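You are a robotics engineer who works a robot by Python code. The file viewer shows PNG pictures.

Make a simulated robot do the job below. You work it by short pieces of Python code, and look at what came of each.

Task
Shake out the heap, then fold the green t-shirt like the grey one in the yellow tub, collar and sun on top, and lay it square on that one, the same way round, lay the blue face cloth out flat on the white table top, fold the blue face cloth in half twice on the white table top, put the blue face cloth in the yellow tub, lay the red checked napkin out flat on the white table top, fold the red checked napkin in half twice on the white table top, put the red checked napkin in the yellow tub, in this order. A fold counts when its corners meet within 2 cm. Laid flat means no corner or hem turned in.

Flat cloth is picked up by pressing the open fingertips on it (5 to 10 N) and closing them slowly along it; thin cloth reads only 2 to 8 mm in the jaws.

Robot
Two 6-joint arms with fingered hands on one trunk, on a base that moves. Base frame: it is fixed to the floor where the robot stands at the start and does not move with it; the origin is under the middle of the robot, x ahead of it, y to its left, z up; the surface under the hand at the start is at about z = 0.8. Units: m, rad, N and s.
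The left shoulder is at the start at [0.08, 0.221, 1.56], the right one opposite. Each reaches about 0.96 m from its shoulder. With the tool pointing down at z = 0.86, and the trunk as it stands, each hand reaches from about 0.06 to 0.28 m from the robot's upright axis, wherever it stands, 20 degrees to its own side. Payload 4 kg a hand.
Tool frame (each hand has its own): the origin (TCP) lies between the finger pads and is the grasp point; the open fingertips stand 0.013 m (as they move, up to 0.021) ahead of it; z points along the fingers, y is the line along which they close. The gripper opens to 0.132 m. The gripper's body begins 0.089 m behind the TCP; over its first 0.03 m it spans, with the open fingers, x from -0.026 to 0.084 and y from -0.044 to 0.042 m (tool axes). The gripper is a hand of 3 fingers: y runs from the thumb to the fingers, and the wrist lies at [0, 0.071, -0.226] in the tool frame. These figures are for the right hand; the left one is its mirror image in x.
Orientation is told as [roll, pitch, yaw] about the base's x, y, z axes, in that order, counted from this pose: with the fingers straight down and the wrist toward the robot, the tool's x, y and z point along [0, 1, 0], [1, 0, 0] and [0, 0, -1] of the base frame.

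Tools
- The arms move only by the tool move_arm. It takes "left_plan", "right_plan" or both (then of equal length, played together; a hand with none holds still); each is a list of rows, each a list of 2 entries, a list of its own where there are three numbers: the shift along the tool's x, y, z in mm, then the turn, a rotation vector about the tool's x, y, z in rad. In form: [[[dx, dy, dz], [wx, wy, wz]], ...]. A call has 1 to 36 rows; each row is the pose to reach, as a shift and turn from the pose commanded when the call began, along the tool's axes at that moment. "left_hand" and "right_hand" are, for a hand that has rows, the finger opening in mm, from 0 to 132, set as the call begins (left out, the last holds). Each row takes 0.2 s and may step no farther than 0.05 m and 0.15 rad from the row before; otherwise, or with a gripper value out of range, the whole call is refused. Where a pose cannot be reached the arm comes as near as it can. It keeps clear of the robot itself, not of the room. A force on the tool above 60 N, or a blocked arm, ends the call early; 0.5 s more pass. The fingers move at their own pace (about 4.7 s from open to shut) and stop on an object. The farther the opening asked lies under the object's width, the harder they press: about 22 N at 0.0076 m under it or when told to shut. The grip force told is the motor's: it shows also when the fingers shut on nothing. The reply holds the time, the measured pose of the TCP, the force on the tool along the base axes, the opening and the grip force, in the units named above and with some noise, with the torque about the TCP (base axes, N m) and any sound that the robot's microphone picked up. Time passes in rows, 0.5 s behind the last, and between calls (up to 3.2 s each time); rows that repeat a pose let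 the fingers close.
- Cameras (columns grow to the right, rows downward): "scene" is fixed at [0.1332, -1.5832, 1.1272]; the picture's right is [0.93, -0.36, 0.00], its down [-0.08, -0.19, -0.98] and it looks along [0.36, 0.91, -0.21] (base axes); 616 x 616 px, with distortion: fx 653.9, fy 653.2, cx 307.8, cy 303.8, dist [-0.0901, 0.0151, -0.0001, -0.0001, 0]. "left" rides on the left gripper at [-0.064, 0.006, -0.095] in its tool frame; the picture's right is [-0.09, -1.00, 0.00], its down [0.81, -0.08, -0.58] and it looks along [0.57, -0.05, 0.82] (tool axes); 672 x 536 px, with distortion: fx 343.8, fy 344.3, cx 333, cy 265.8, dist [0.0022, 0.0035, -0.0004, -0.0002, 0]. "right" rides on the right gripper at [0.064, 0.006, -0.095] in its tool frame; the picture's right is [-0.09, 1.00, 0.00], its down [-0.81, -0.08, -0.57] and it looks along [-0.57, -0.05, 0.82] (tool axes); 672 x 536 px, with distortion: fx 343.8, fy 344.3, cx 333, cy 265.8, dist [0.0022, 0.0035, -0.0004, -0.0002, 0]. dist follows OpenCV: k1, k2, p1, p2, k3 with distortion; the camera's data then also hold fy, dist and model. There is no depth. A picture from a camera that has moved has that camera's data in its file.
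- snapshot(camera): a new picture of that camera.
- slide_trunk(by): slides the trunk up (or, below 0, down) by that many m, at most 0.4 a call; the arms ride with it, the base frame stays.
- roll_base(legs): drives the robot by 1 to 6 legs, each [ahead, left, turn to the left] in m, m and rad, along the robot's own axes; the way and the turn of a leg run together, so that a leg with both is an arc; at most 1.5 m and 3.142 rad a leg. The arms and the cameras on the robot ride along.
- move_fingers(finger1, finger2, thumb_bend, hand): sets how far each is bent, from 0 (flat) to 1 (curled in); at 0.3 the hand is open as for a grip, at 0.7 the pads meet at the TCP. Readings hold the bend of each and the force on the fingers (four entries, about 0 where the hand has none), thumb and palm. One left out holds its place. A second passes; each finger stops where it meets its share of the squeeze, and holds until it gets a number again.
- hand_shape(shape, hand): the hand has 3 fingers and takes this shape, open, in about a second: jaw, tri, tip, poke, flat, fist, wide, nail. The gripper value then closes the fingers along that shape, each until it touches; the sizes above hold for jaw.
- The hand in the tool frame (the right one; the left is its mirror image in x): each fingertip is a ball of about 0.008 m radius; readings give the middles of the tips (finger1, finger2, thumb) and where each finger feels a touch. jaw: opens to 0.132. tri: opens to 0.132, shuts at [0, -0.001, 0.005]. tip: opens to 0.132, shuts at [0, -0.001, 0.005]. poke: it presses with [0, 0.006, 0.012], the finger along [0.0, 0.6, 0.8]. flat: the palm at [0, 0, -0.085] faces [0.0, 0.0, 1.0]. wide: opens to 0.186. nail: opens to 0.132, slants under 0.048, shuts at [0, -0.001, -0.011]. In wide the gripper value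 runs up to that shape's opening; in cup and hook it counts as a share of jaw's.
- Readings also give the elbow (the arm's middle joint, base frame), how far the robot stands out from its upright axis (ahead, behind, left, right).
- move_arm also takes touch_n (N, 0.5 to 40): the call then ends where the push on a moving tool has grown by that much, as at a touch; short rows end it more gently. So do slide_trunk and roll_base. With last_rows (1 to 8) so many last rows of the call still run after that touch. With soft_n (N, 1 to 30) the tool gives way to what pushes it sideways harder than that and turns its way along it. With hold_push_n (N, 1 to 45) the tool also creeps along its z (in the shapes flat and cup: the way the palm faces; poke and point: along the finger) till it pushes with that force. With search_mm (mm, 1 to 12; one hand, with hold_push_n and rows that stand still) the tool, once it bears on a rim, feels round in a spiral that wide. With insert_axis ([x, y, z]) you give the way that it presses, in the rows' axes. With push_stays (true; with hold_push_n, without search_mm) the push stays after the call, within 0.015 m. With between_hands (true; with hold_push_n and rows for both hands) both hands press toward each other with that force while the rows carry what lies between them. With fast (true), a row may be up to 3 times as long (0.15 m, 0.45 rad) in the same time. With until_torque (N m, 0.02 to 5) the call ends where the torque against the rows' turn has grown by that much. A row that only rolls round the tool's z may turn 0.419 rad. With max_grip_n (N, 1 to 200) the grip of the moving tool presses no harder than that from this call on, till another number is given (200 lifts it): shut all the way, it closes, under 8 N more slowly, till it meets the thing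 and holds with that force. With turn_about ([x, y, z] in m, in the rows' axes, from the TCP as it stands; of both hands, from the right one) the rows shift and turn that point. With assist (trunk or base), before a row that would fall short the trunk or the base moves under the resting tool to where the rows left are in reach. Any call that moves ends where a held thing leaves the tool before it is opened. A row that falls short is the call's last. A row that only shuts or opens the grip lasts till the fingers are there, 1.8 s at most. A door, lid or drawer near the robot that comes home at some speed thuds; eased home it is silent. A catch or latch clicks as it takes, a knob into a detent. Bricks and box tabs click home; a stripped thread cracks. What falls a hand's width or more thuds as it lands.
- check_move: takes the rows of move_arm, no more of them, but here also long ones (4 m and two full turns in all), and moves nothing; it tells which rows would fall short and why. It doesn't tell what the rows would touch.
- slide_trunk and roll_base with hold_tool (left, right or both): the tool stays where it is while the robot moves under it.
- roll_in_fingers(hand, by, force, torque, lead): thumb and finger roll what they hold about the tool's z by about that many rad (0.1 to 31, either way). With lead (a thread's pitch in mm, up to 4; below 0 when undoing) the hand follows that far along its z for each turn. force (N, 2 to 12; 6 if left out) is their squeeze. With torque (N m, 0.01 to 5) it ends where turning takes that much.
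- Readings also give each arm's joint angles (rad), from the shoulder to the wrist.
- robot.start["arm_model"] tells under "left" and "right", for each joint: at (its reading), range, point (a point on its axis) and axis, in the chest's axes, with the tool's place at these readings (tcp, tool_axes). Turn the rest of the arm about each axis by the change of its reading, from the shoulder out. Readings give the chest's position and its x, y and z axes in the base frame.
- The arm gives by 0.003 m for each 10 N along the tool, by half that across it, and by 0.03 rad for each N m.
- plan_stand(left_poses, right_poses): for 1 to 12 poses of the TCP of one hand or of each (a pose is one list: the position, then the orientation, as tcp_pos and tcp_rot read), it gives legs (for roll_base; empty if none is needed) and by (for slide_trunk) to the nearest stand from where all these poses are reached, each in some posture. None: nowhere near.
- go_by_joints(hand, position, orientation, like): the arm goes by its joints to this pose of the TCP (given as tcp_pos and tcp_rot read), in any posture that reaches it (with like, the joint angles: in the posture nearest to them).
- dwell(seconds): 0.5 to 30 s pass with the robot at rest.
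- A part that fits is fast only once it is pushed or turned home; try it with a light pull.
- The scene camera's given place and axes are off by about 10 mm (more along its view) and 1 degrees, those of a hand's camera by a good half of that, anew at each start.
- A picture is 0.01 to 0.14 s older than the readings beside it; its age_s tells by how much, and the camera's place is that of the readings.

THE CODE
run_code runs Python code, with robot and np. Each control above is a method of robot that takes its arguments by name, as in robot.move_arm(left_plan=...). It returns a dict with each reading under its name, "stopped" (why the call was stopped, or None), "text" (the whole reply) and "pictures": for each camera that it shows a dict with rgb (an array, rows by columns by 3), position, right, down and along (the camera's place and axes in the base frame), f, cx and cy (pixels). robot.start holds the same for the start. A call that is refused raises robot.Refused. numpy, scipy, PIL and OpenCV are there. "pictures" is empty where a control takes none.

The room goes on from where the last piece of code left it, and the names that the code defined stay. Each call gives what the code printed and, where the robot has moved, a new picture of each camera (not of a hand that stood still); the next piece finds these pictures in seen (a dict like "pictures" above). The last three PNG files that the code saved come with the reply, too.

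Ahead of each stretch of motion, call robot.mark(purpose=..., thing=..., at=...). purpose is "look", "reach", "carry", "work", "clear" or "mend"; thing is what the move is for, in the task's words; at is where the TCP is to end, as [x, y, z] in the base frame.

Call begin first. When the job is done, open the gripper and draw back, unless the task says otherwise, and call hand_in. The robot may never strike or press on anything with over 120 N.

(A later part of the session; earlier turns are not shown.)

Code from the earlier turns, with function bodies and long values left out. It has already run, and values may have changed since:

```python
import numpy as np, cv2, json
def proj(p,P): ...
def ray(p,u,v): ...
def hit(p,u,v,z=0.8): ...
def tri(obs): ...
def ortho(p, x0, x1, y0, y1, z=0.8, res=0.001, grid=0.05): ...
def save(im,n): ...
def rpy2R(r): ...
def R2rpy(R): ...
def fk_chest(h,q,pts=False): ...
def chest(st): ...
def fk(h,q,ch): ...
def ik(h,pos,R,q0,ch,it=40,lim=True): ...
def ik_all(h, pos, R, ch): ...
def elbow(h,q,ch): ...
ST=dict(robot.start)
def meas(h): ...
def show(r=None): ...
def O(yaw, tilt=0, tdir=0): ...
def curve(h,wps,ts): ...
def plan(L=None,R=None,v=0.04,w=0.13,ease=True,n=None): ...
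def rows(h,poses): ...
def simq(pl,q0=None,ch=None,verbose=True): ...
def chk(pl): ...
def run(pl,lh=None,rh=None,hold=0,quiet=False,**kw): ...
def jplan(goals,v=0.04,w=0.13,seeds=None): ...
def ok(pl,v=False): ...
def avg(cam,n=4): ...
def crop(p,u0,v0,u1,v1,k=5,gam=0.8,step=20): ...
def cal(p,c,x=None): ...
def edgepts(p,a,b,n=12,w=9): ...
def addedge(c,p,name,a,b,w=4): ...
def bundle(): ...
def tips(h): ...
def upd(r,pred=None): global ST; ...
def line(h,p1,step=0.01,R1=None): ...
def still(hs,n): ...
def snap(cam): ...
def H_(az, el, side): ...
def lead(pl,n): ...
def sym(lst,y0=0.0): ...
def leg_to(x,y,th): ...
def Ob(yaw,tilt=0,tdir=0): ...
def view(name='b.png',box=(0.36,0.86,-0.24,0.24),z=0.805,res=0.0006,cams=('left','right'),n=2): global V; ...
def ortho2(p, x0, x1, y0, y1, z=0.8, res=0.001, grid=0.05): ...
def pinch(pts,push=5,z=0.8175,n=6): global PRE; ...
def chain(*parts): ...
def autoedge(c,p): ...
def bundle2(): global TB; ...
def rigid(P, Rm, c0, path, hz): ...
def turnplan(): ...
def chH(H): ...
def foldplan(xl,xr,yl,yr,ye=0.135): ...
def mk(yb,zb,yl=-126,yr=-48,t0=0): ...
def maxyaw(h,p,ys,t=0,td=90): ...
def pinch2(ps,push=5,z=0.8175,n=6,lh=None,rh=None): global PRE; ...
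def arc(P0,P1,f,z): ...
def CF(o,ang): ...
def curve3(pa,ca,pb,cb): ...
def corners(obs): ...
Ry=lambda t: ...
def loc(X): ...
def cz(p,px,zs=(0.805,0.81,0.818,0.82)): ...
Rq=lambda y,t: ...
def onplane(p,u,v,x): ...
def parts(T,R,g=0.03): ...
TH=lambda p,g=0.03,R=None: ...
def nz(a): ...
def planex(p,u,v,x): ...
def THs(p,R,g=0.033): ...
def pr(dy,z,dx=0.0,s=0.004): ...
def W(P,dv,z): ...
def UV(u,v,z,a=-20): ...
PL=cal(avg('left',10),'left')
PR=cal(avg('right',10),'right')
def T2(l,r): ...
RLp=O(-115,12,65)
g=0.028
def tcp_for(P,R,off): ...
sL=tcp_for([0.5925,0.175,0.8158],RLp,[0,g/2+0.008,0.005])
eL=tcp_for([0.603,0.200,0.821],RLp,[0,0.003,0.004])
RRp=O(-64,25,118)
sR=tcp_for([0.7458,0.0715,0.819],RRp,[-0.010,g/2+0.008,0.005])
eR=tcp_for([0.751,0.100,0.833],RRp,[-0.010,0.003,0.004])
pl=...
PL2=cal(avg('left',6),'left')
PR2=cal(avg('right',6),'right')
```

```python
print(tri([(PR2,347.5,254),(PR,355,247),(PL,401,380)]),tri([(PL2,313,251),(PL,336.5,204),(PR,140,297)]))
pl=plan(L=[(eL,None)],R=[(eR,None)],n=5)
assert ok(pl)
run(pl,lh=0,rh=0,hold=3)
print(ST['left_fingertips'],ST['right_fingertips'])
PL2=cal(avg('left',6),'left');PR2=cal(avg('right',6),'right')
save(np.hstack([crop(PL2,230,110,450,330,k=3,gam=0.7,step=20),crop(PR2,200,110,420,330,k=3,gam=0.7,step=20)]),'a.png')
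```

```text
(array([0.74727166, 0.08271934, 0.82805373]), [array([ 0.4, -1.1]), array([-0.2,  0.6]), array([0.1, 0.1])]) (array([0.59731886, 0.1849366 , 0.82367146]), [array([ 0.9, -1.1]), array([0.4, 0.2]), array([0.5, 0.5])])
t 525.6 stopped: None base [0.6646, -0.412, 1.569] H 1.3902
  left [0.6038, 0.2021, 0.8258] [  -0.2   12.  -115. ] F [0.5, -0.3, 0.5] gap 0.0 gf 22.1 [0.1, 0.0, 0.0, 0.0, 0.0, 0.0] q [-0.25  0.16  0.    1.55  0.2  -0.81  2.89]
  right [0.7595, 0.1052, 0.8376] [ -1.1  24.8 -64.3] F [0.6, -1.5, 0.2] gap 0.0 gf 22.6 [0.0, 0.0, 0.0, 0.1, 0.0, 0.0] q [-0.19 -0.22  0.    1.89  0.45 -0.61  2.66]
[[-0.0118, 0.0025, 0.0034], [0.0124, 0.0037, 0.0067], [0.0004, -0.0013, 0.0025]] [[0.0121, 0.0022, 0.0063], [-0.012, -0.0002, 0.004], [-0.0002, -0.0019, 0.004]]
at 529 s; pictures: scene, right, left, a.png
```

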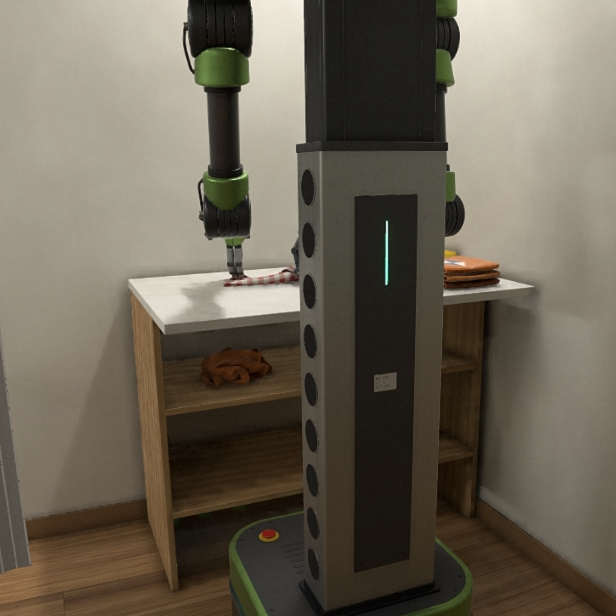

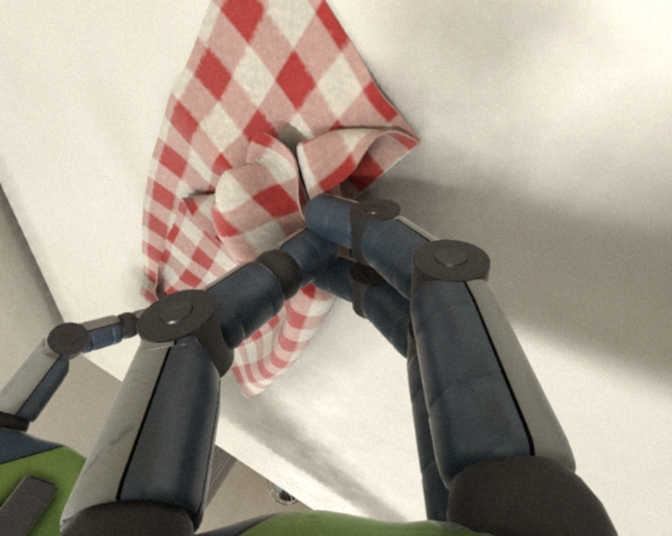

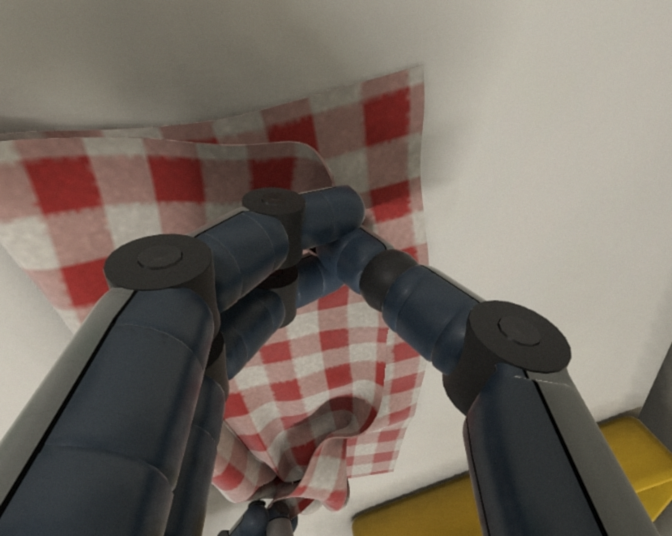

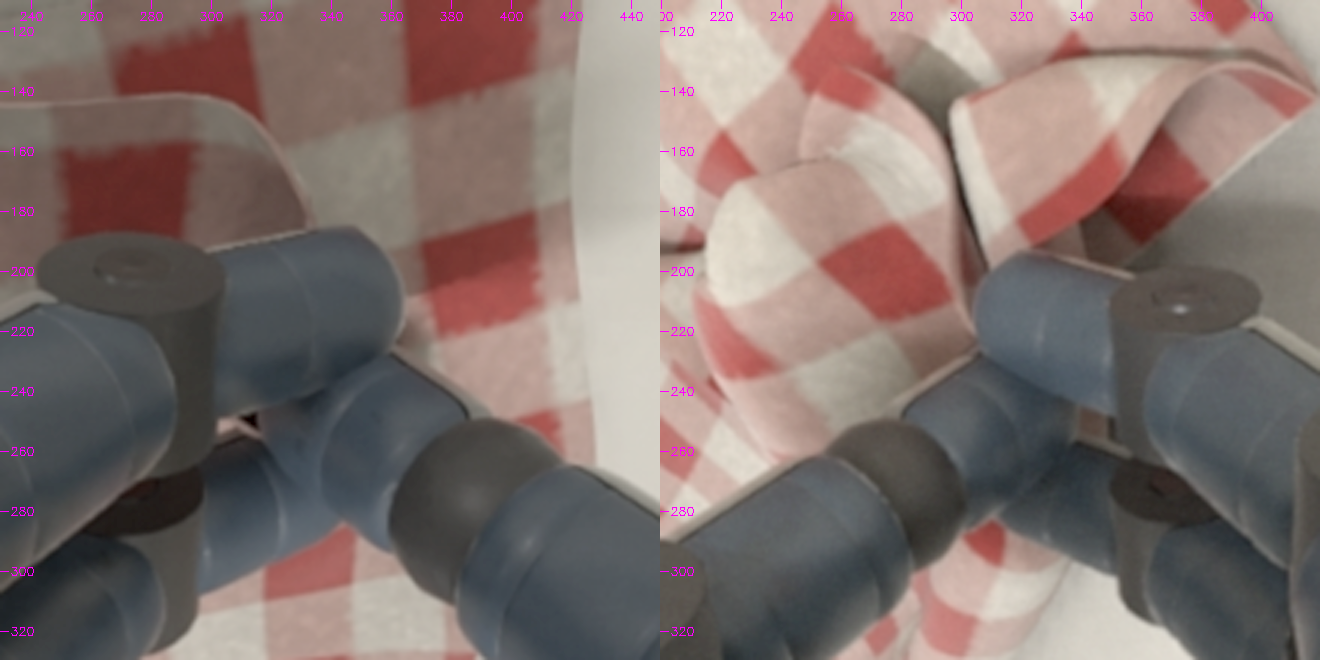

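```python
pl=plan(L=[(eL+[-0.005,0.006,0.022],O(-117,5,65))],R=[(eR+[0.010,0.004,0.025],O(-62,15,118))],n=5)
assert ok(pl)
run(pl)
print(ST['left_fingertips'],ST['right_fingertips'])
PL2=cal(avg('left',6),'left');PR2=cal(avg('right',6),'right')
save(np.hstack([crop(PL2,230,90,450,330,k=3,gam=0.7,step=20),crop(PR2,200,90,420,330,k=3,gam=0.7,step=20)]),'a.png')
```

```text
t 534.5 stopped: None base [0.6646, -0.412, 1.569] H 1.3902
  left [0.5992, 0.2077, 0.8473] [   0.     5.4 -117.1] F [0.3, -0.6, 0.0] gap 0.0 gf 21.8 [0.1, 0.1, 0.1, 0.0, 0.1, 0.0] q [-0.24  0.24  0.    1.53  0.2  -1.    2.87]
  right [0.7693, 0.1092, 0.8629] [ -0.1  15.  -61.9] F [-0.1, -0.9, 0.2] gap 0.0 gf 21.4 [0.0, 0.0, 0.1, 0.0, 0.0, 0.0] q [-0.18 -0.12  0.    1.95  0.33 -0.92  2.75]
[[-0.0124, 0.0018, 0.004], [0.0124, 0.0037, 0.0067], [0.0004, -0.0013, 0.0025]] [[0.0121, 0.0022, 0.0063], [-0.012, -0.0002, 0.004], [-0.0002, -0.0019, 0.004]]
at 535 s; pictures: scene, right, left, a.png
```

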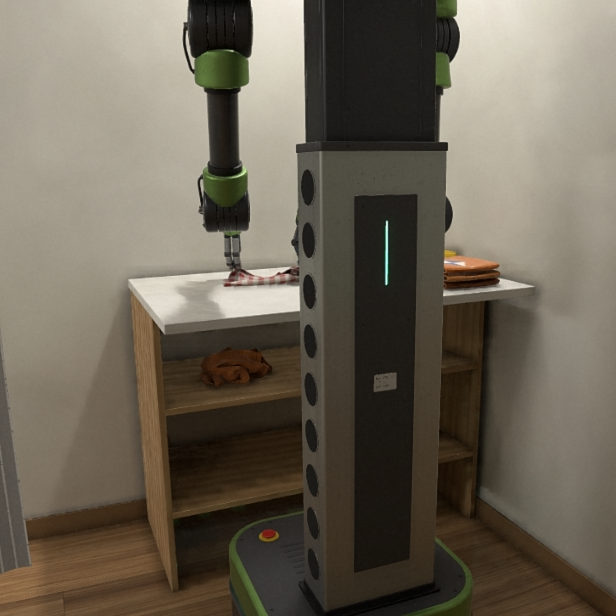

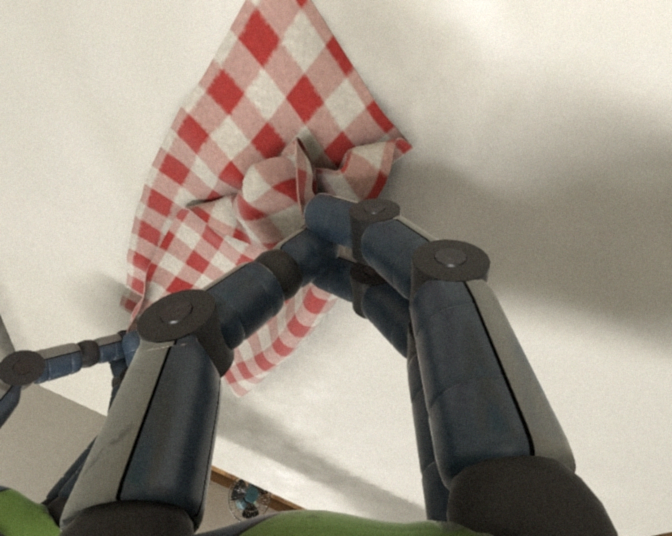

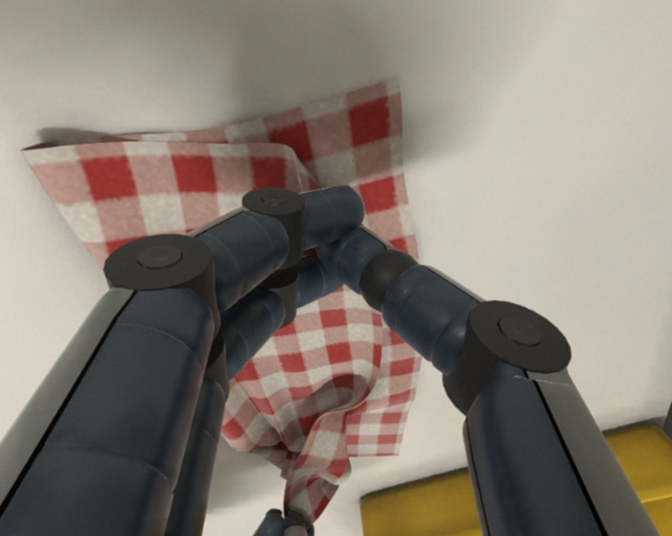

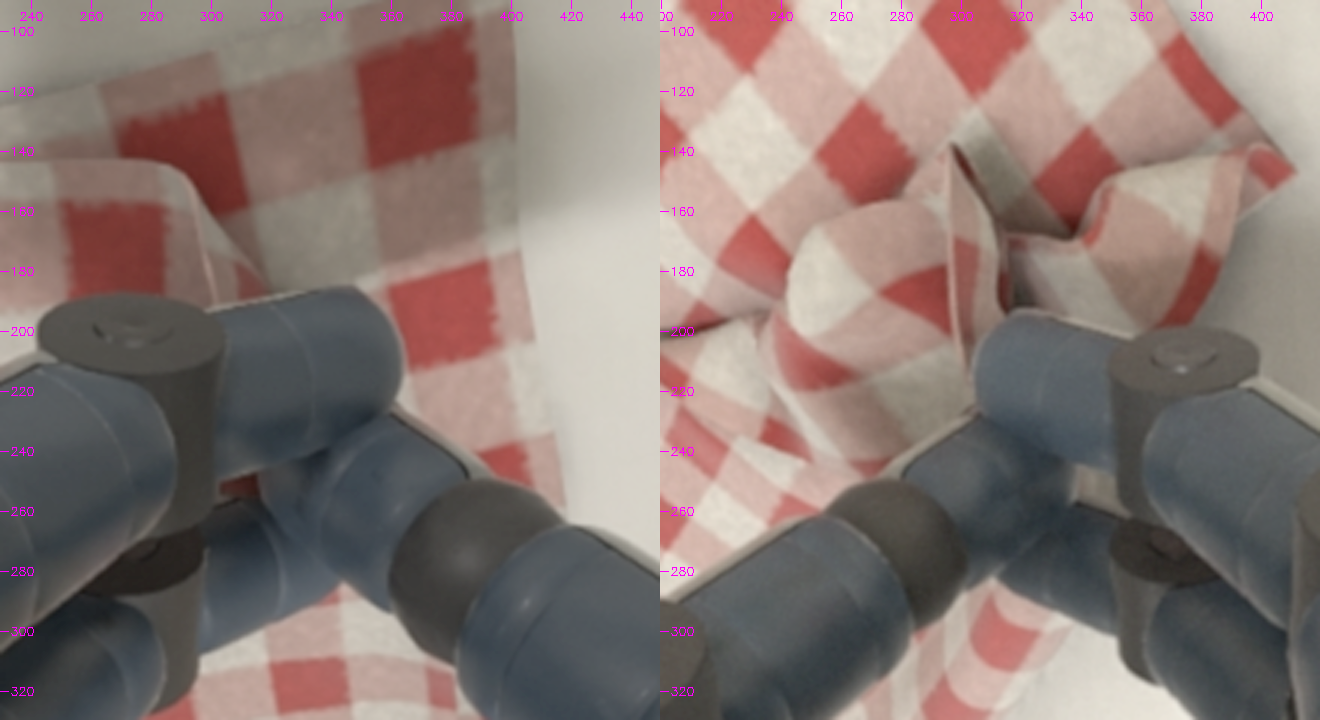

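```python
U=lambda u,v,z:UV(u,v,z,-17)
robot.mark(purpose='mend',thing='red checked napkin',at=U(0.738,0.15,0.872).tolist())
WL=[(U(0.497,0.355,0.885),O(-120)),(U(0.488,0.28,0.915),O(-120)),(U(0.486,0.205,0.90),O(-120)),(U(0.486,0.148,0.872),O(-120))]
WR=[(U(0.722,0.325,0.895),O(-61,6,118)),(U(0.736,0.27,0.915),O(-59)),(U(0.738,0.20,0.90),O(-55)),(U(0.738,0.148,0.872),O(-51))]
pl=plan(L=WL,R=WR,v=0.018)
assert ok(pl,True)
run(pl)
view(box=(0.46,0.88,-0.12,0.28),z=0.8025,res=0.00065,n=4)
ps=avg('scene',4)
save(crop(ps,190,235,310,315,k=10,gam=0.9,step=10),'a.png')
```

```text
left 17 rows err 0.0001 0.000 elbow z 1.01 jump 0.09 qmin [-0.23 -0.27  0.    1.52  0.2  -1.38  2.72] qmax [-0.09  0.28  0.    2.18  0.28 -1.03  2.86]
right 17 rows err 0.0001 0.000 elbow z 1.01 jump 0.11 qmin [-0.43 -0.4   0.    1.94  0.17 -1.39  2.76] qmax [-0.16 -0.03  0.    2.28  0.32 -0.96  2.89]
t 538.7 stopped: None base [0.6646, -0.4119, 1.569] H 1.3902
  left [0.508, -0.0003, 0.8732] [ 2.000e-01  1.000e-01 -1.199e+02] F [0.5, 0.0, 0.4] gap 0.0 gf 21.5 [0.1, 0.0, 0.0, 0.0, 0.0, 0.0] q [-0.09 -0.27  0.    2.19  0.28 -1.27  2.72]
  right [0.7485, -0.0743, 0.8718] [  0.3  -0.1 -51.2] F [-0.2, -1.4, 1.3] gap 0.0 gf 22.0 [0.0, 0.1, 0.0, 0.1, 0.0, 0.0] q [-0.45 -0.41  0.    2.28  0.15 -1.2   2.9 ]
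at 539 s; pictures: scene, right, left, b.png, a.png
```

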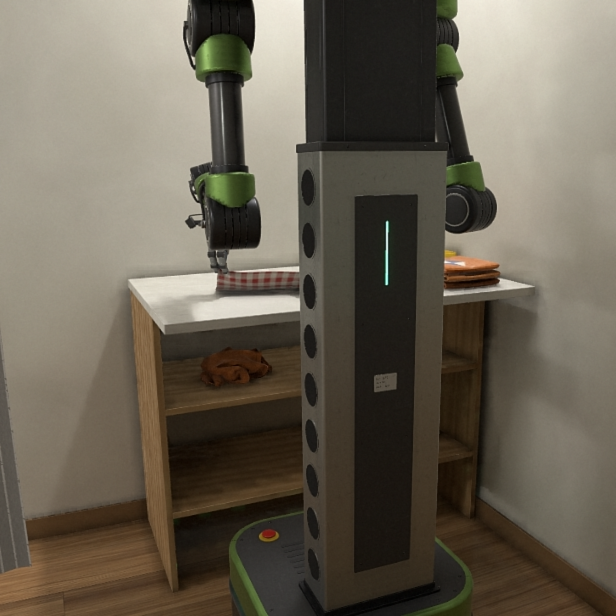

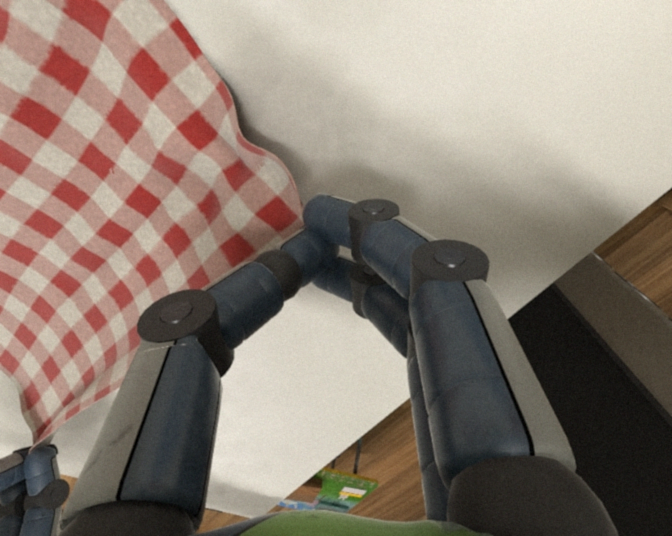

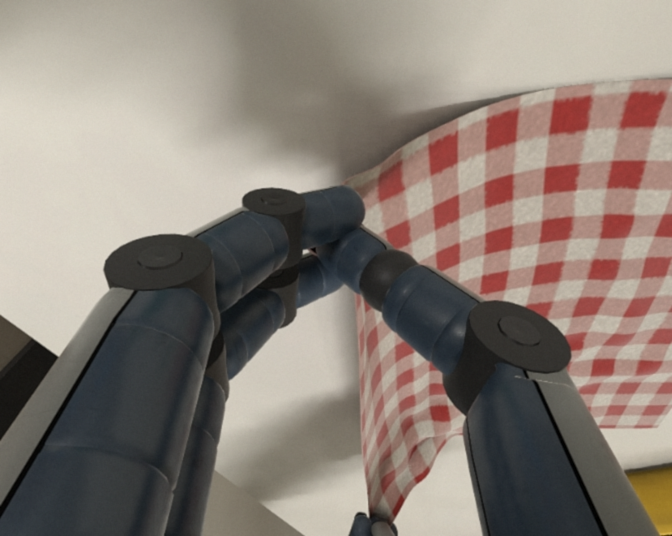

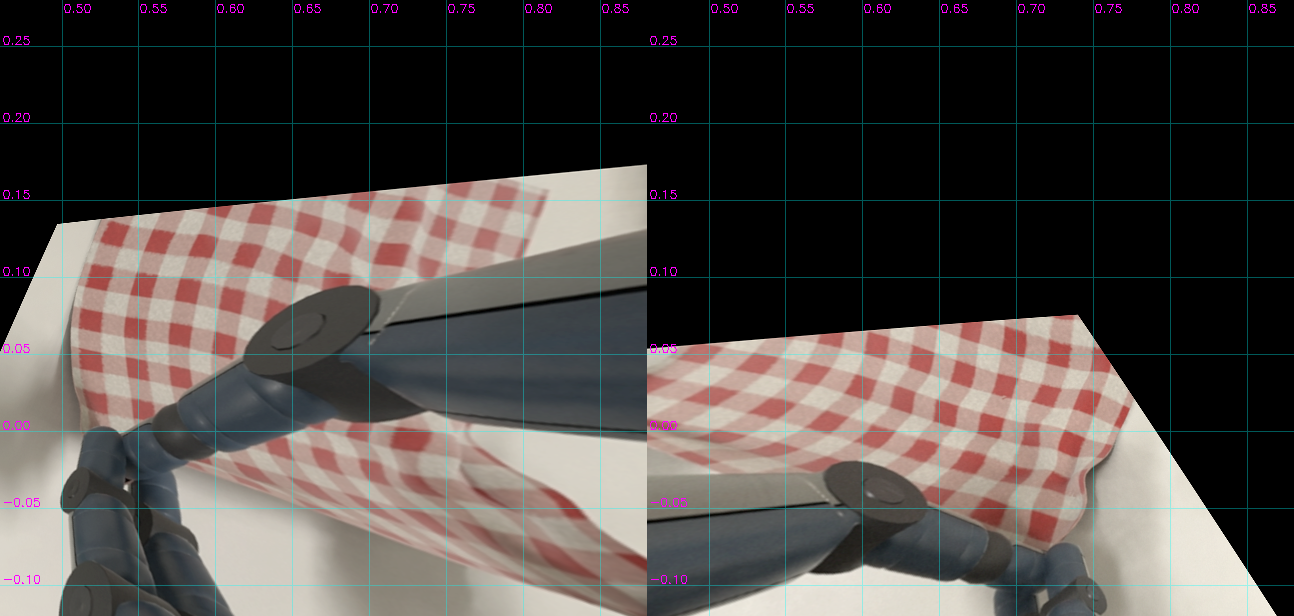

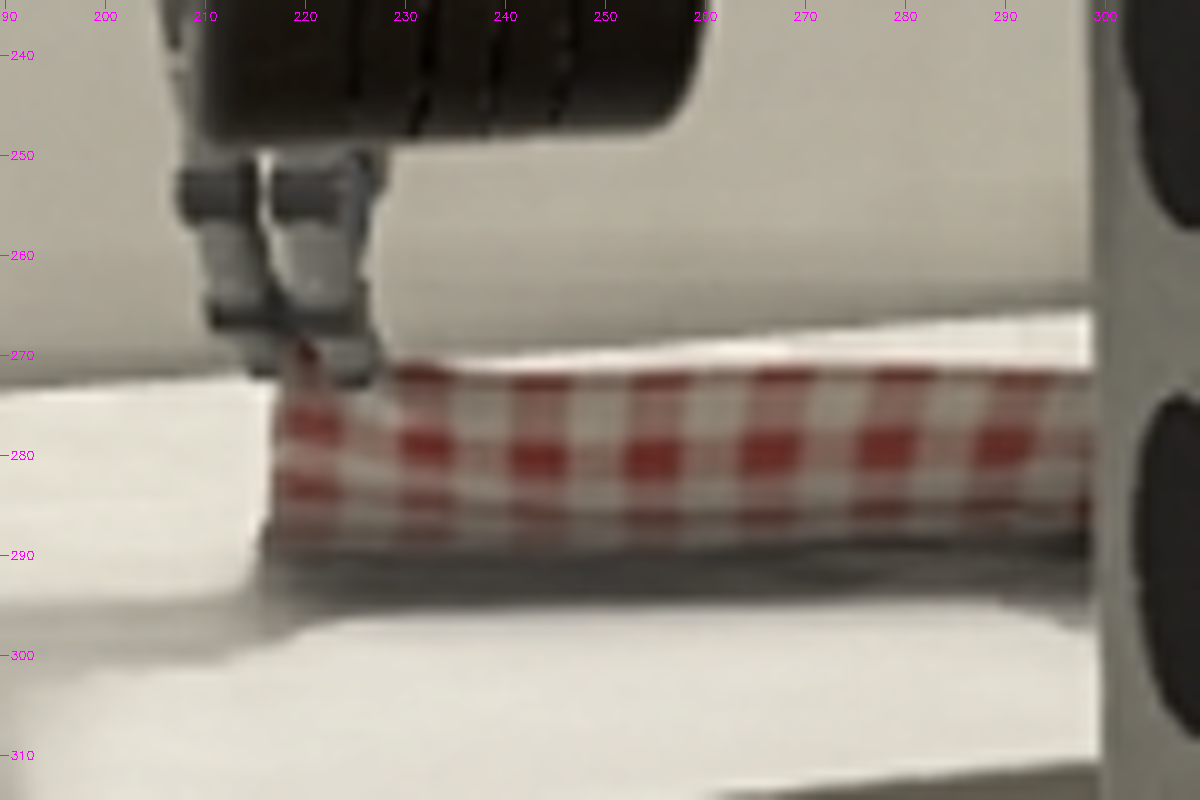

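```python
robot.mark(purpose='work',thing='red checked napkin',at=U(0.722,0.35,0.845).tolist())
WL=[(U(0.480,0.195,0.884),O(-121)),(U(0.474,0.25,0.886),O(-122)),(U(0.472,0.305,0.870),O(-122)),(U(0.472,0.345,0.848),O(-122))]
WR=[(U(0.730,0.195,0.884),O(-55)),(U(0.724,0.25,0.886),O(-58)),(U(0.722,0.305,0.870),O(-61)),(U(0.722,0.345,0.848),O(-63))]
pl=plan(L=WL,R=WR,v=0.016)
assert ok(pl,True)
run(pl)
view(box=(0.46,0.88,-0.04,0.30),z=0.8025,res=0.00065,n=4)
ps=avg('scene',4)
save(crop(ps,190,235,310,305,k=10,gam=0.9,step=10),'a.png')
```

```text
left 15 rows err 0.0002 0.000 elbow z 1.01 jump 0.06 qmin [-0.14 -0.24  0.    1.53  0.29 -1.33  2.7 ] qmax [-0.09  0.25  0.    2.17  0.29 -1.15  2.73]
right 15 rows err 0.0002 0.000 elbow z 1.01 jump 0.05 qmin [-0.43 -0.38  0.    1.79  0.16 -1.3   2.82] qmax [-0.17  0.05  0.    2.27  0.21 -1.18  2.89]
t 542.1 stopped: None base [0.6646, -0.412, 1.569] H 1.3902
  left [0.5521, 0.1914, 0.8466] [   0.    -0.5 -121.8] F [0.1, -0.6, 0.3] gap 0.0 gf 21.8 [0.1, 0.0, 0.0, 0.0, 0.0, 0.0] q [-0.15  0.24  0.    1.56  0.28 -1.16  2.71]
  right [0.7907, 0.1191, 0.848] [ -0.3   0.  -62.9] F [-0.5, -1.1, 1.3] gap 0.0 gf 21.7 [0.0, 0.1, 0.0, 0.1, 0.0, 0.1] q [-0.17  0.04  0.    1.81  0.22 -1.18  2.82]
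at 542 s; pictures: scene, right, left, b.png, a.png
```

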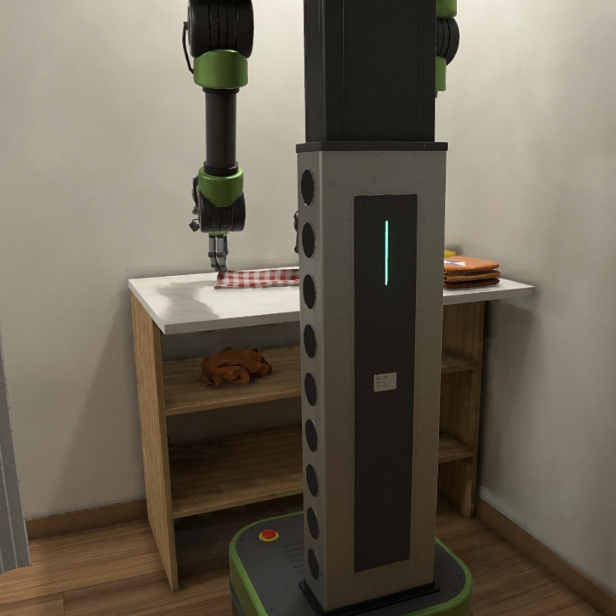

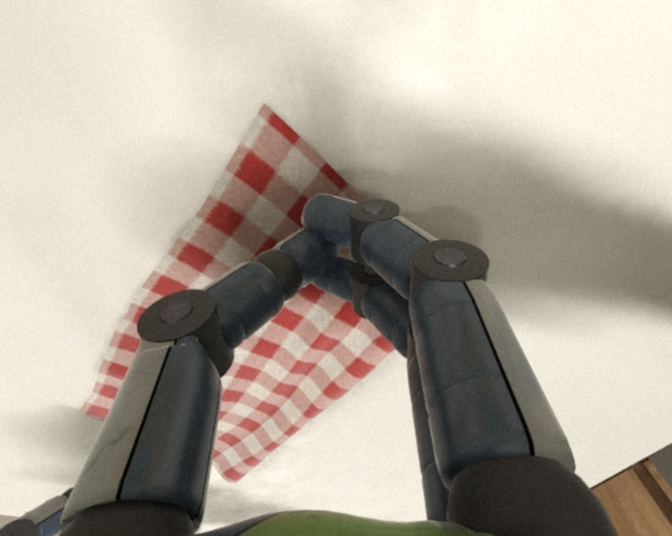

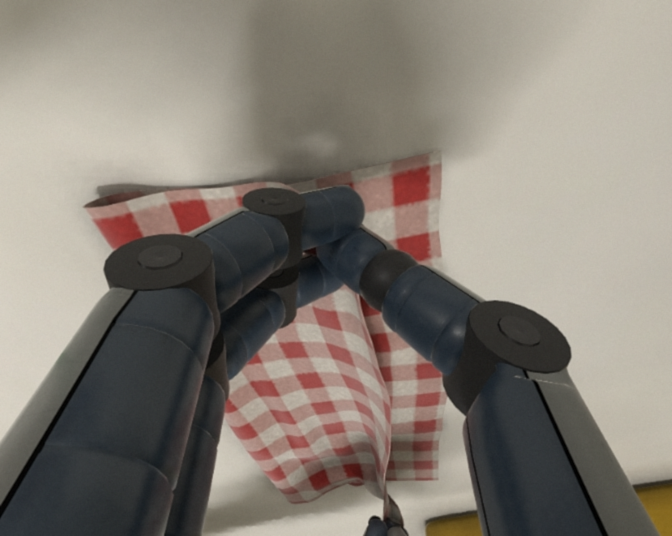

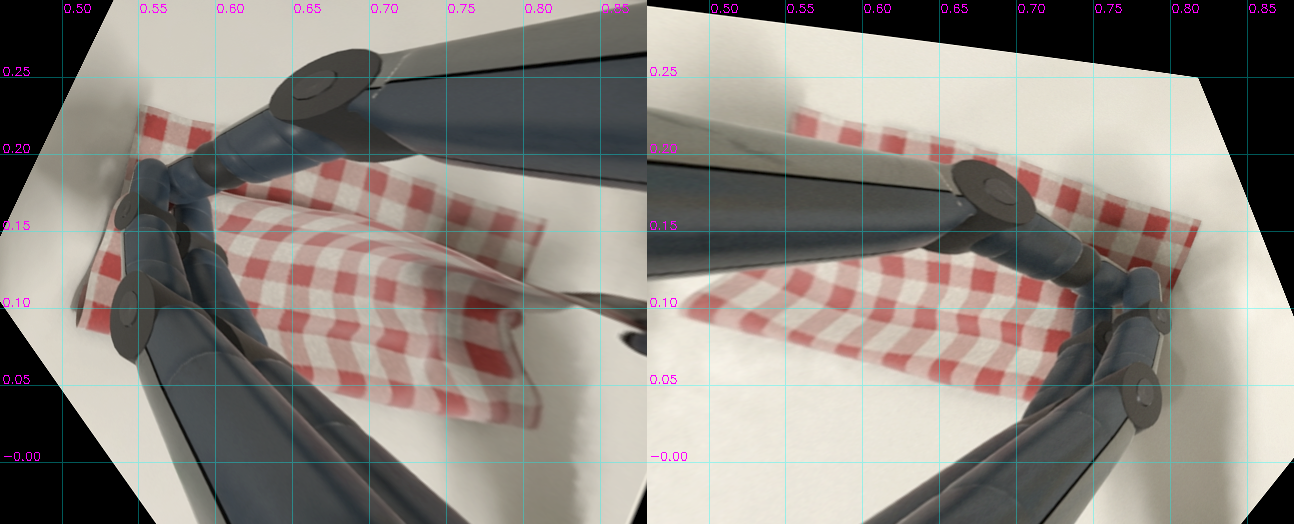

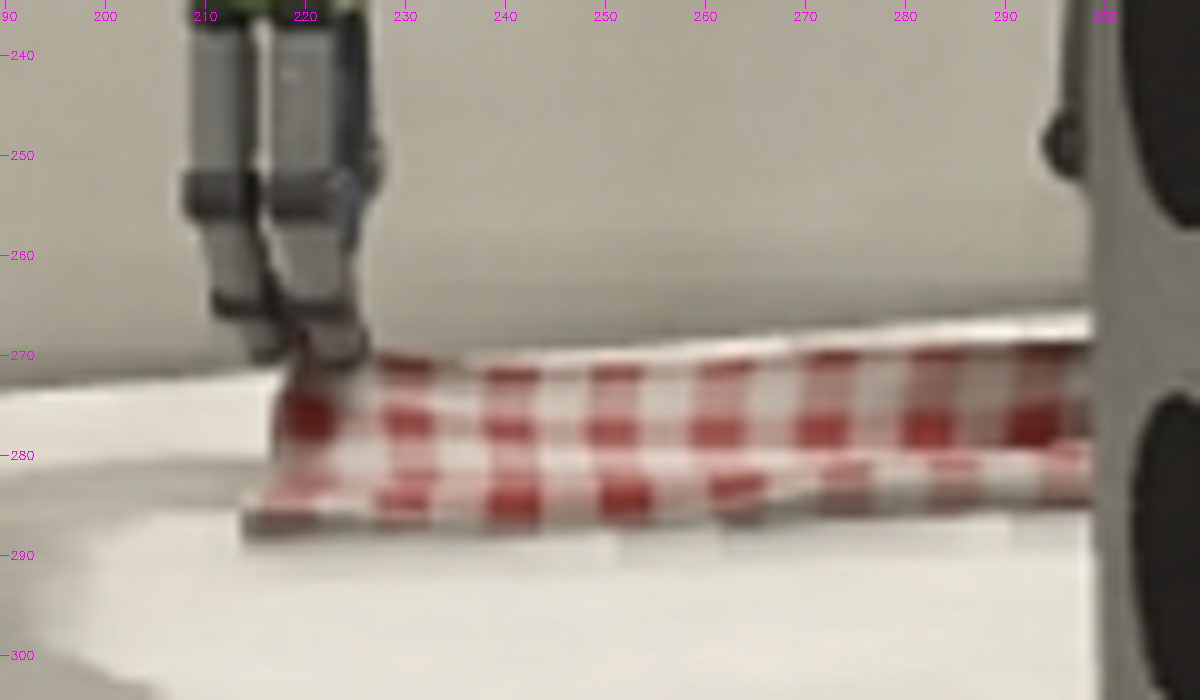

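```python
robot.mark(purpose='work',thing='red checked napkin',at=U(0.723,0.371,0.826).tolist())
pl=plan(L=[(U(0.471,0.367,0.826),O(-122,12,253))],R=[(U(0.723,0.371,0.826),O(-63,12,253))],n=5)
assert ok(pl,True)
run(pl,quiet=True)
robot.mark(purpose='clear',thing='red checked napkin',at=U(0.69,0.37,0.93).tolist())
pl=chain(lambda:still(['left','right'],2),
 lambda:plan(L=[(U(0.467,0.385,0.838),O(-124,6,253)),(U(0.47,0.375,0.93),O(-150))],R=[(U(0.727,0.389,0.838),O(-61,6,253)),(U(0.71,0.37,0.93),O(-40))],v=0.02))
assert ok(pl,True)
run(pl,lh=22,rh=22)
view(box=(0.46,0.88,-0.04,0.30),z=0.805,res=0.00065,n=6)
ps=avg('scene',4)
save(crop(ps,190,250,310,305,k=10,gam=0.9,step=10),'a.png')
```

```text
left 5 rows err 0.0000 0.000 elbow z 1.04 jump 0.09 qmin [-0.16  0.27  0.    1.21  0.24 -1.22  2.71] qmax [-0.15  0.45  0.    1.5   0.27 -1.17  2.73]
right 5 rows err 0.0002 0.000 elbow z 1.02 jump 0.08 qmin [-0.16  0.07  0.    1.53  0.23 -1.29  2.8 ] qmax [-0.09  0.22  0.    1.76  0.32 -1.19  2.82]
left 10 rows err 0.0001 0.000 elbow z 1.06 jump 0.12 qmin [-0.16  0.42  0.    1.22  0.24 -1.5   2.28] qmax [-0.1   0.44  0.    1.52  0.55 -1.17  2.73]
right 10 rows err 0.0001 0.000 elbow z 1.03 jump 0.09 qmin [-0.11  0.21  0.    1.53  0.32 -1.51  2.48] qmax [-0.08  0.22  0.    1.83  0.46 -1.24  2.79]
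t 546.8 stopped: None base [0.6646, -0.412, 1.569] H 1.3902
  left [0.5593, 0.2222, 0.9302] [ 1.000e-01 -2.000e-01 -1.502e+02] F [0.4, 0.0, -0.2] gap 0.0229 gf 0.0 [0.0, 0.1, 0.0, 0.1, 0.0, 0.0] q [-0.1   0.42  0.    1.54  0.55 -1.52  2.29]
  right [0.787, 0.1467, 0.9298] [ -0.1  -0.4 -40.2] F [-0.2, -1.1, 1.0] gap 0.0227 gf 0.2 [0.1, 0.0, 0.1, 0.0, 0.0, 0.0] q [-0.11  0.21  0.    1.85  0.46 -1.52  2.48]
at 547 s; pictures: scene, right, left, b.png, a.png
```

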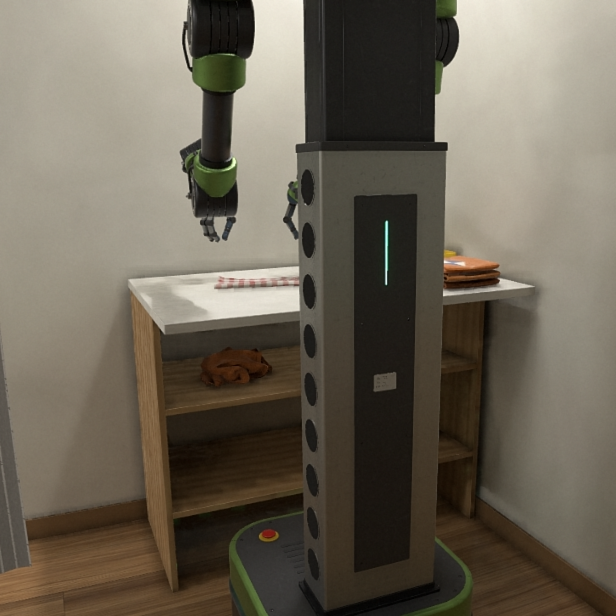

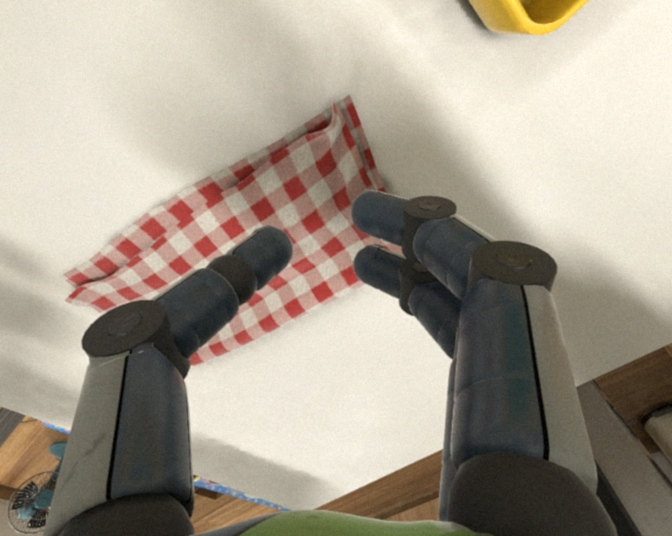

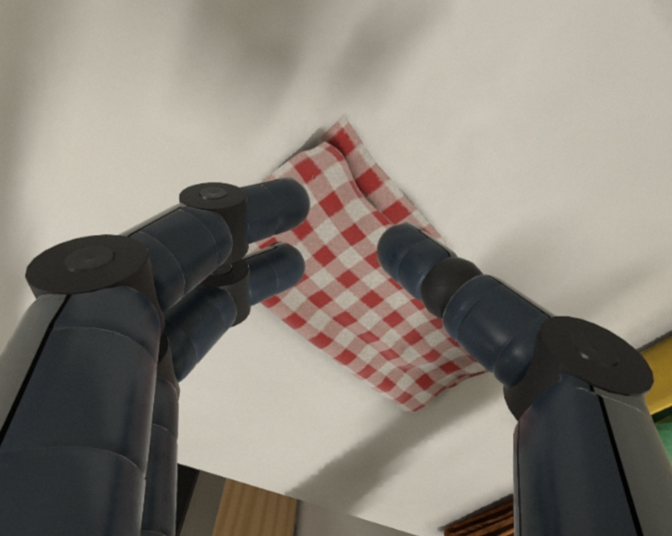

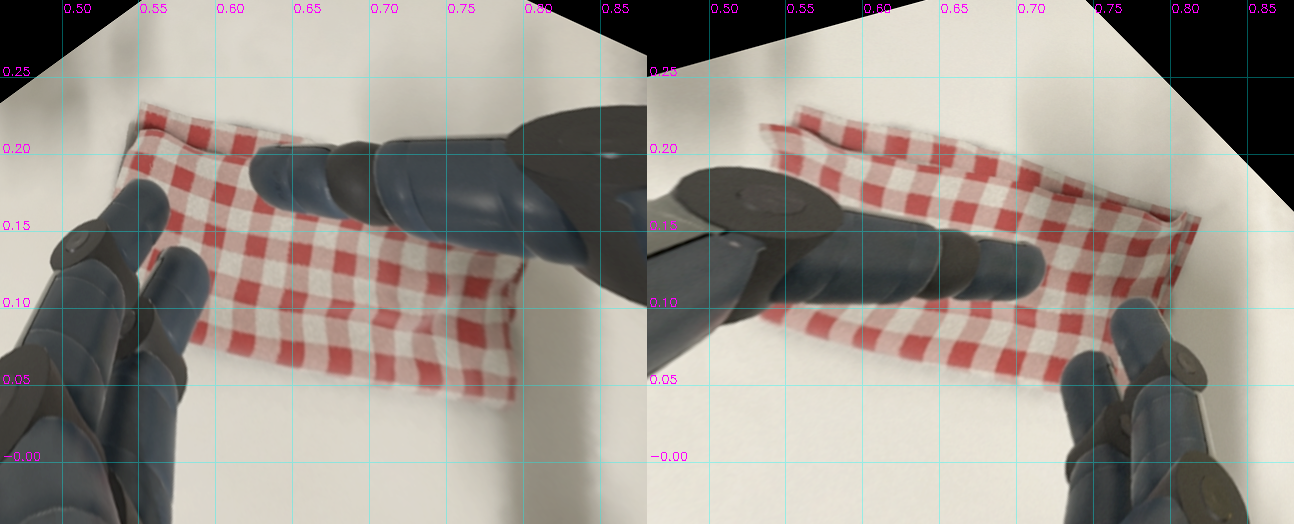

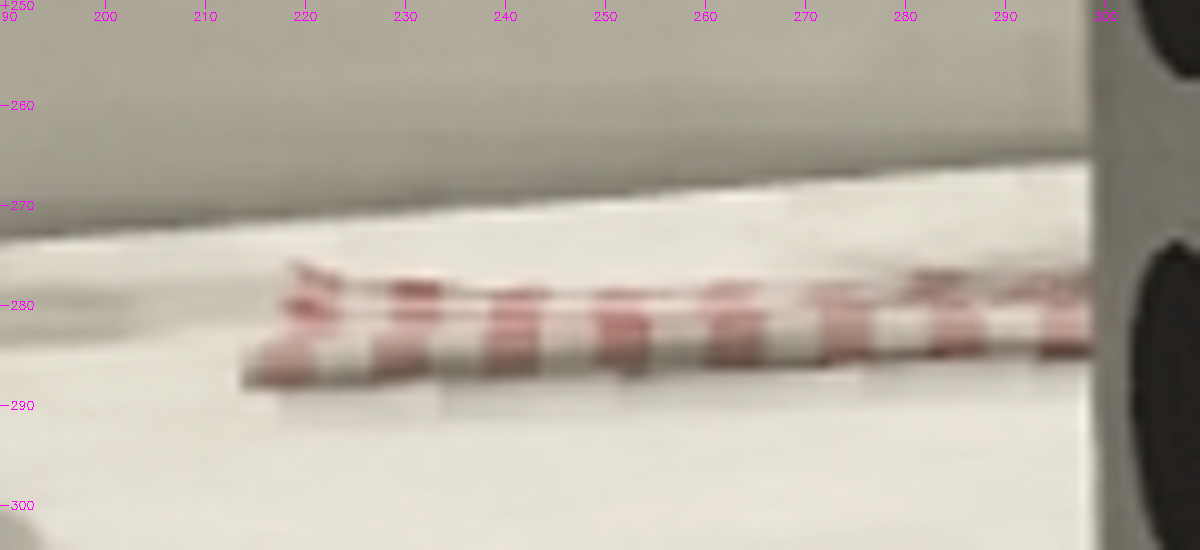

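```python
PL,PR=V['left'],V['right']
save(np.hstack([crop(PL,290,105,380,195,k=8,gam=0.75,step=10),crop(PR,50,240,140,330,k=8,gam=1.0,step=10)]),'a.png')
save(np.hstack([crop(PR,300,85,400,185,k=7,gam=0.9,step=10),crop(PL,400,330,500,430,k=7,gam=0.75,step=10)]),'b.png')
```

```text
at 547 s; pictures: a.png, b.png
```

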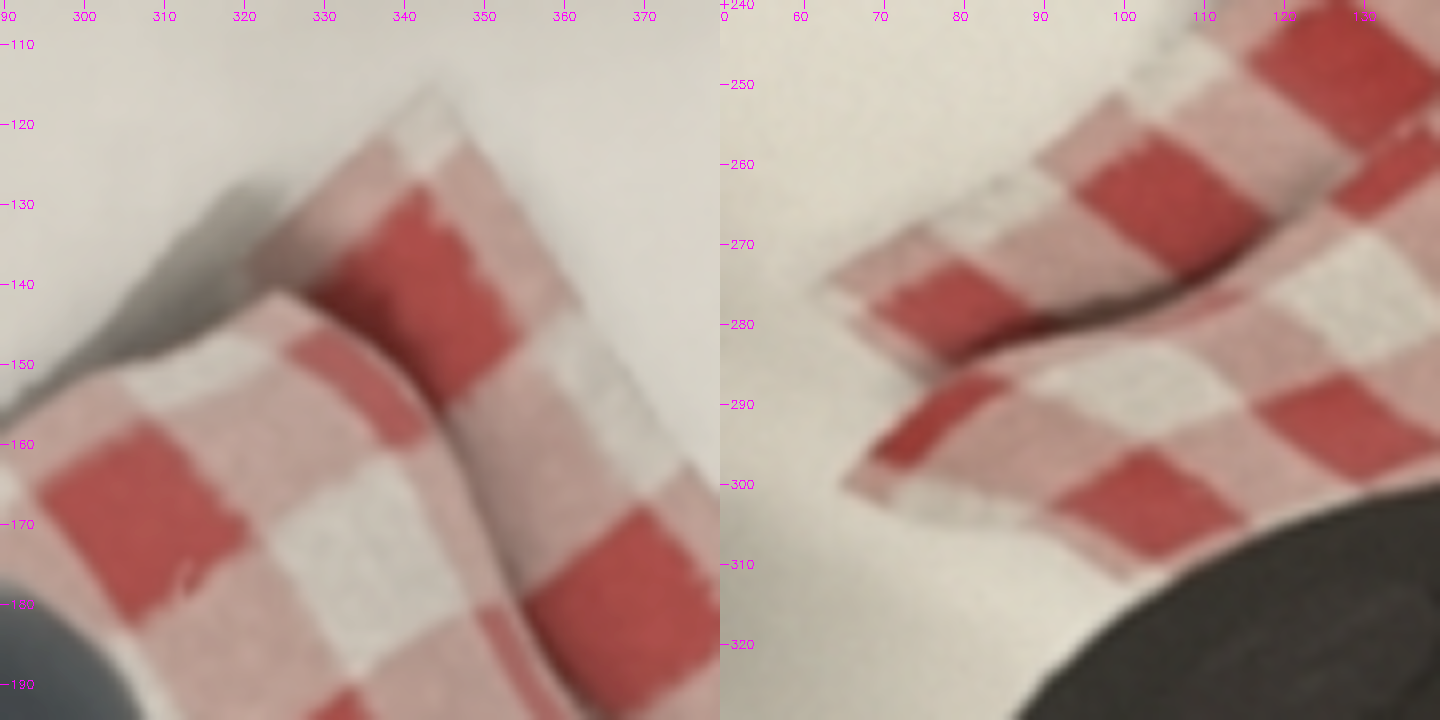

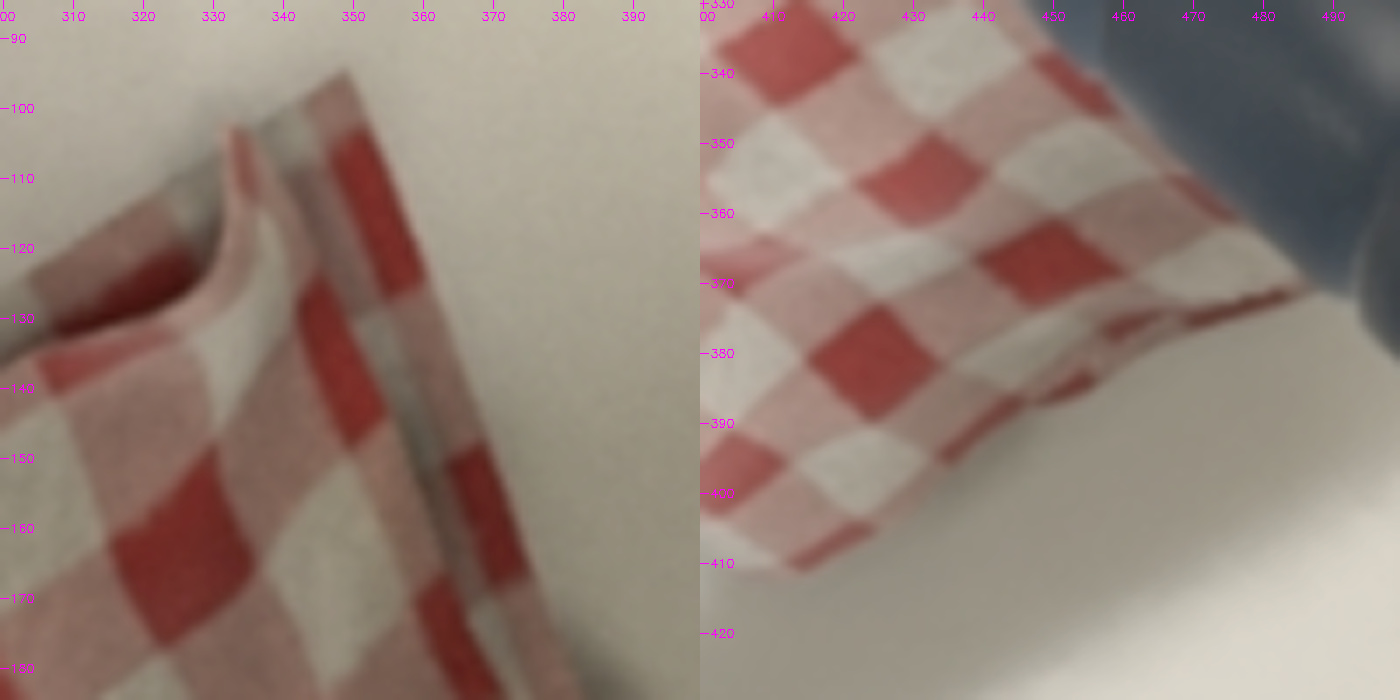

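```python
At=T2((324,140.5),(64.5,300.5));Db=T2((344,115),(60.5,276));print('A',At,'D',Db)
Cb=hit(PR,349,94,0.802);print('C',Cb,'B',[hit(PR,333,102,z).round(4) for z in (0.808,0.815,0.822)])
print('fold R end',[hit(PL,413,412,z).round(4) for z in (0.806,0.812)])
print('hem red2 L',T2((349,180),(107,280)),'left edge',T2((303,151),(90,305)))
print('R edge',T2((434,395),(372,205)) )
def toUV(P,a=-17):
    c,s=np.cos(np.radians(a)),np.sin(np.radians(a));return np.array([c*P[0]+s*P[1],-s*P[0]+c*P[1],P[2]]).round(4)
print(toUV(At[0]),toUV(Db[0]),toUV(Cb),toUV(hit(PR,333,102,0.817)))
for px in ((196,364),(240,345),(300,314),(358,284)): print('fold',toUV(hit(PR,*px,0.809)))
for px in ((262,303),(300,332),(350,368),(413,412)): print('foldL',toUV(hit(PL,*px,0.809)))
```

```text
A (array([0.5489, 0.2185, 0.8173]), np.float64(0.2)) D (array([0.5522, 0.2334, 0.8003]), np.float64(0.6))
C [0.82022172 0.15862588 0.802     ] B [array([0.8108, 0.1633, 0.808 ]), array([0.8116, 0.1642, 0.815 ]), array([0.8124, 0.165 , 0.822 ])]
fold R end [array([0.7924, 0.0394, 0.806 ]), array([0.7848, 0.0457, 0.812 ])]
hem red2 L (array([0.5784, 0.2037, 0.8032]), np.float64(1.1)) left edge (array([0.5435, 0.2023, 0.8054]), np.float64(1.0))
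R edge (array([0.7797, 0.089 , 0.8114]), np.float64(13.3))
[0.461  0.3694 0.8173] [0.4598 0.3846 0.8003] [0.738  0.3915 0.802 ] [0.7283 0.3946 0.817 ]
fold [0.4917 0.2484 0.809 ]
fold [0.5472 0.2491 0.809 ]
fold [0.6187 0.2554 0.809 ]
fold [0.6792 0.2608 0.809 ]
foldL [0.534  0.2484 0.809 ]
foldL [0.578  0.2518 0.809 ]
foldL [0.6431 0.2589 0.809 ]
foldL [0.7417 0.2713 0.809 ]
at 547 s; pictures: none, as the robot has not moved
```

```python
half=0.048/2+0.0085
gU=0.4605-0.008+half
gP=U(gU,0.318,0.8165);print(gP)
Rg=O(163,2,-17)
Rpark=O(-62,14,160);Ppark=np.array([0.985,0.0,0.975])
pl=plan(L=[(gP+[0,0,0.035],Rg)],R=[(Ppark,Rpark)],v=0.03,w=0.11)
print(ok(pl,True))
for t in (20,35):
    pl2=plan(L=[(gP+[0,0,0.035],Rg),(gP,None),(U(0.59,0.318,0.865),O(163,t/2,163)),(U(0.68,0.318,0.835),O(163,t,163))],R=[(Ppark,Rpark)]*4)
    print(t,ok(pl2,True))
print(parts(U(0.68,0.318,0.835),O(163,35,163),0),parts(Ppark,Rpark,0.02))
```

```text
[0.55678201 0.16230464 0.8165    ]
left 10 rows err 0.0001 0.001 elbow z 1.06 jump 0.09 qmin [-0.09  0.38  0.    1.35  0.57 -1.84  1.51] qmax [-0.06  0.43  0.    1.51  0.74 -1.52  2.24]
right 10 rows err 0.0001 0.000 elbow z 1.01 jump 0.10 qmin [-0.09 -0.07  0.    1.86  0.47 -1.74  2.45] qmax [ 0.61  0.2   0.    2.26  0.85 -1.52  2.5 ]
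True
left 16 rows err 0.0001 0.000 elbow z 1.05 jump 0.14 qmin [-0.61  0.35  0.    1.28  0.33 -1.82  1.48] qmax [-0.06  0.42  0.    1.56  0.75 -1.52  2.26]
right 16 rows err 0.0001 0.000 elbow z 1.01 jump 0.13 qmin [-0.08 -0.07  0.    1.87  0.47 -1.76  2.41] qmax [ 0.61  0.19  0.    2.26  0.85 -1.53  2.48]
20 True
left 16 rows err 0.0001 0.000 elbow z 1.05 jump 0.14 qmin [-0.72  0.35  0.    1.14  0.08 -1.83  1.48] qmax [-0.06  0.49  0.    1.56  0.75 -1.52  2.26]
right 16 rows err 0.0001 0.000 elbow z 1.01 jump 0.13 qmin [-0.08 -0.07  0.    1.87  0.47 -1.76  2.41] qmax [ 0.61  0.19  0.    2.26  0.85 -1.53  2.48]
35 True
{'thumb': array([0.748, 0.104, 0.827]), 'f1': array([0.731, 0.097, 0.835]), 'f2': array([0.738, 0.12 , 0.835]), 'tknuck': array([0.805, 0.086, 0.849]), 'cam': array([0.769, 0.01 , 0.92 ]), 'wrist': array([0.812, 0.084, 1.061])} {'thumb': array([0.976, 0.017, 0.975]), 'f1': array([ 1.002, -0.01 ,  0.965]), 'f2': array([ 0.982, -0.021,  0.969]), 'tknuck': array([0.973, 0.041, 1.031]), 'cam': array([1.083, 0.026, 1.057]), 'wrist': array([ 1.068, -0.081,  1.182])}
at 547 s; pictures: scene
```

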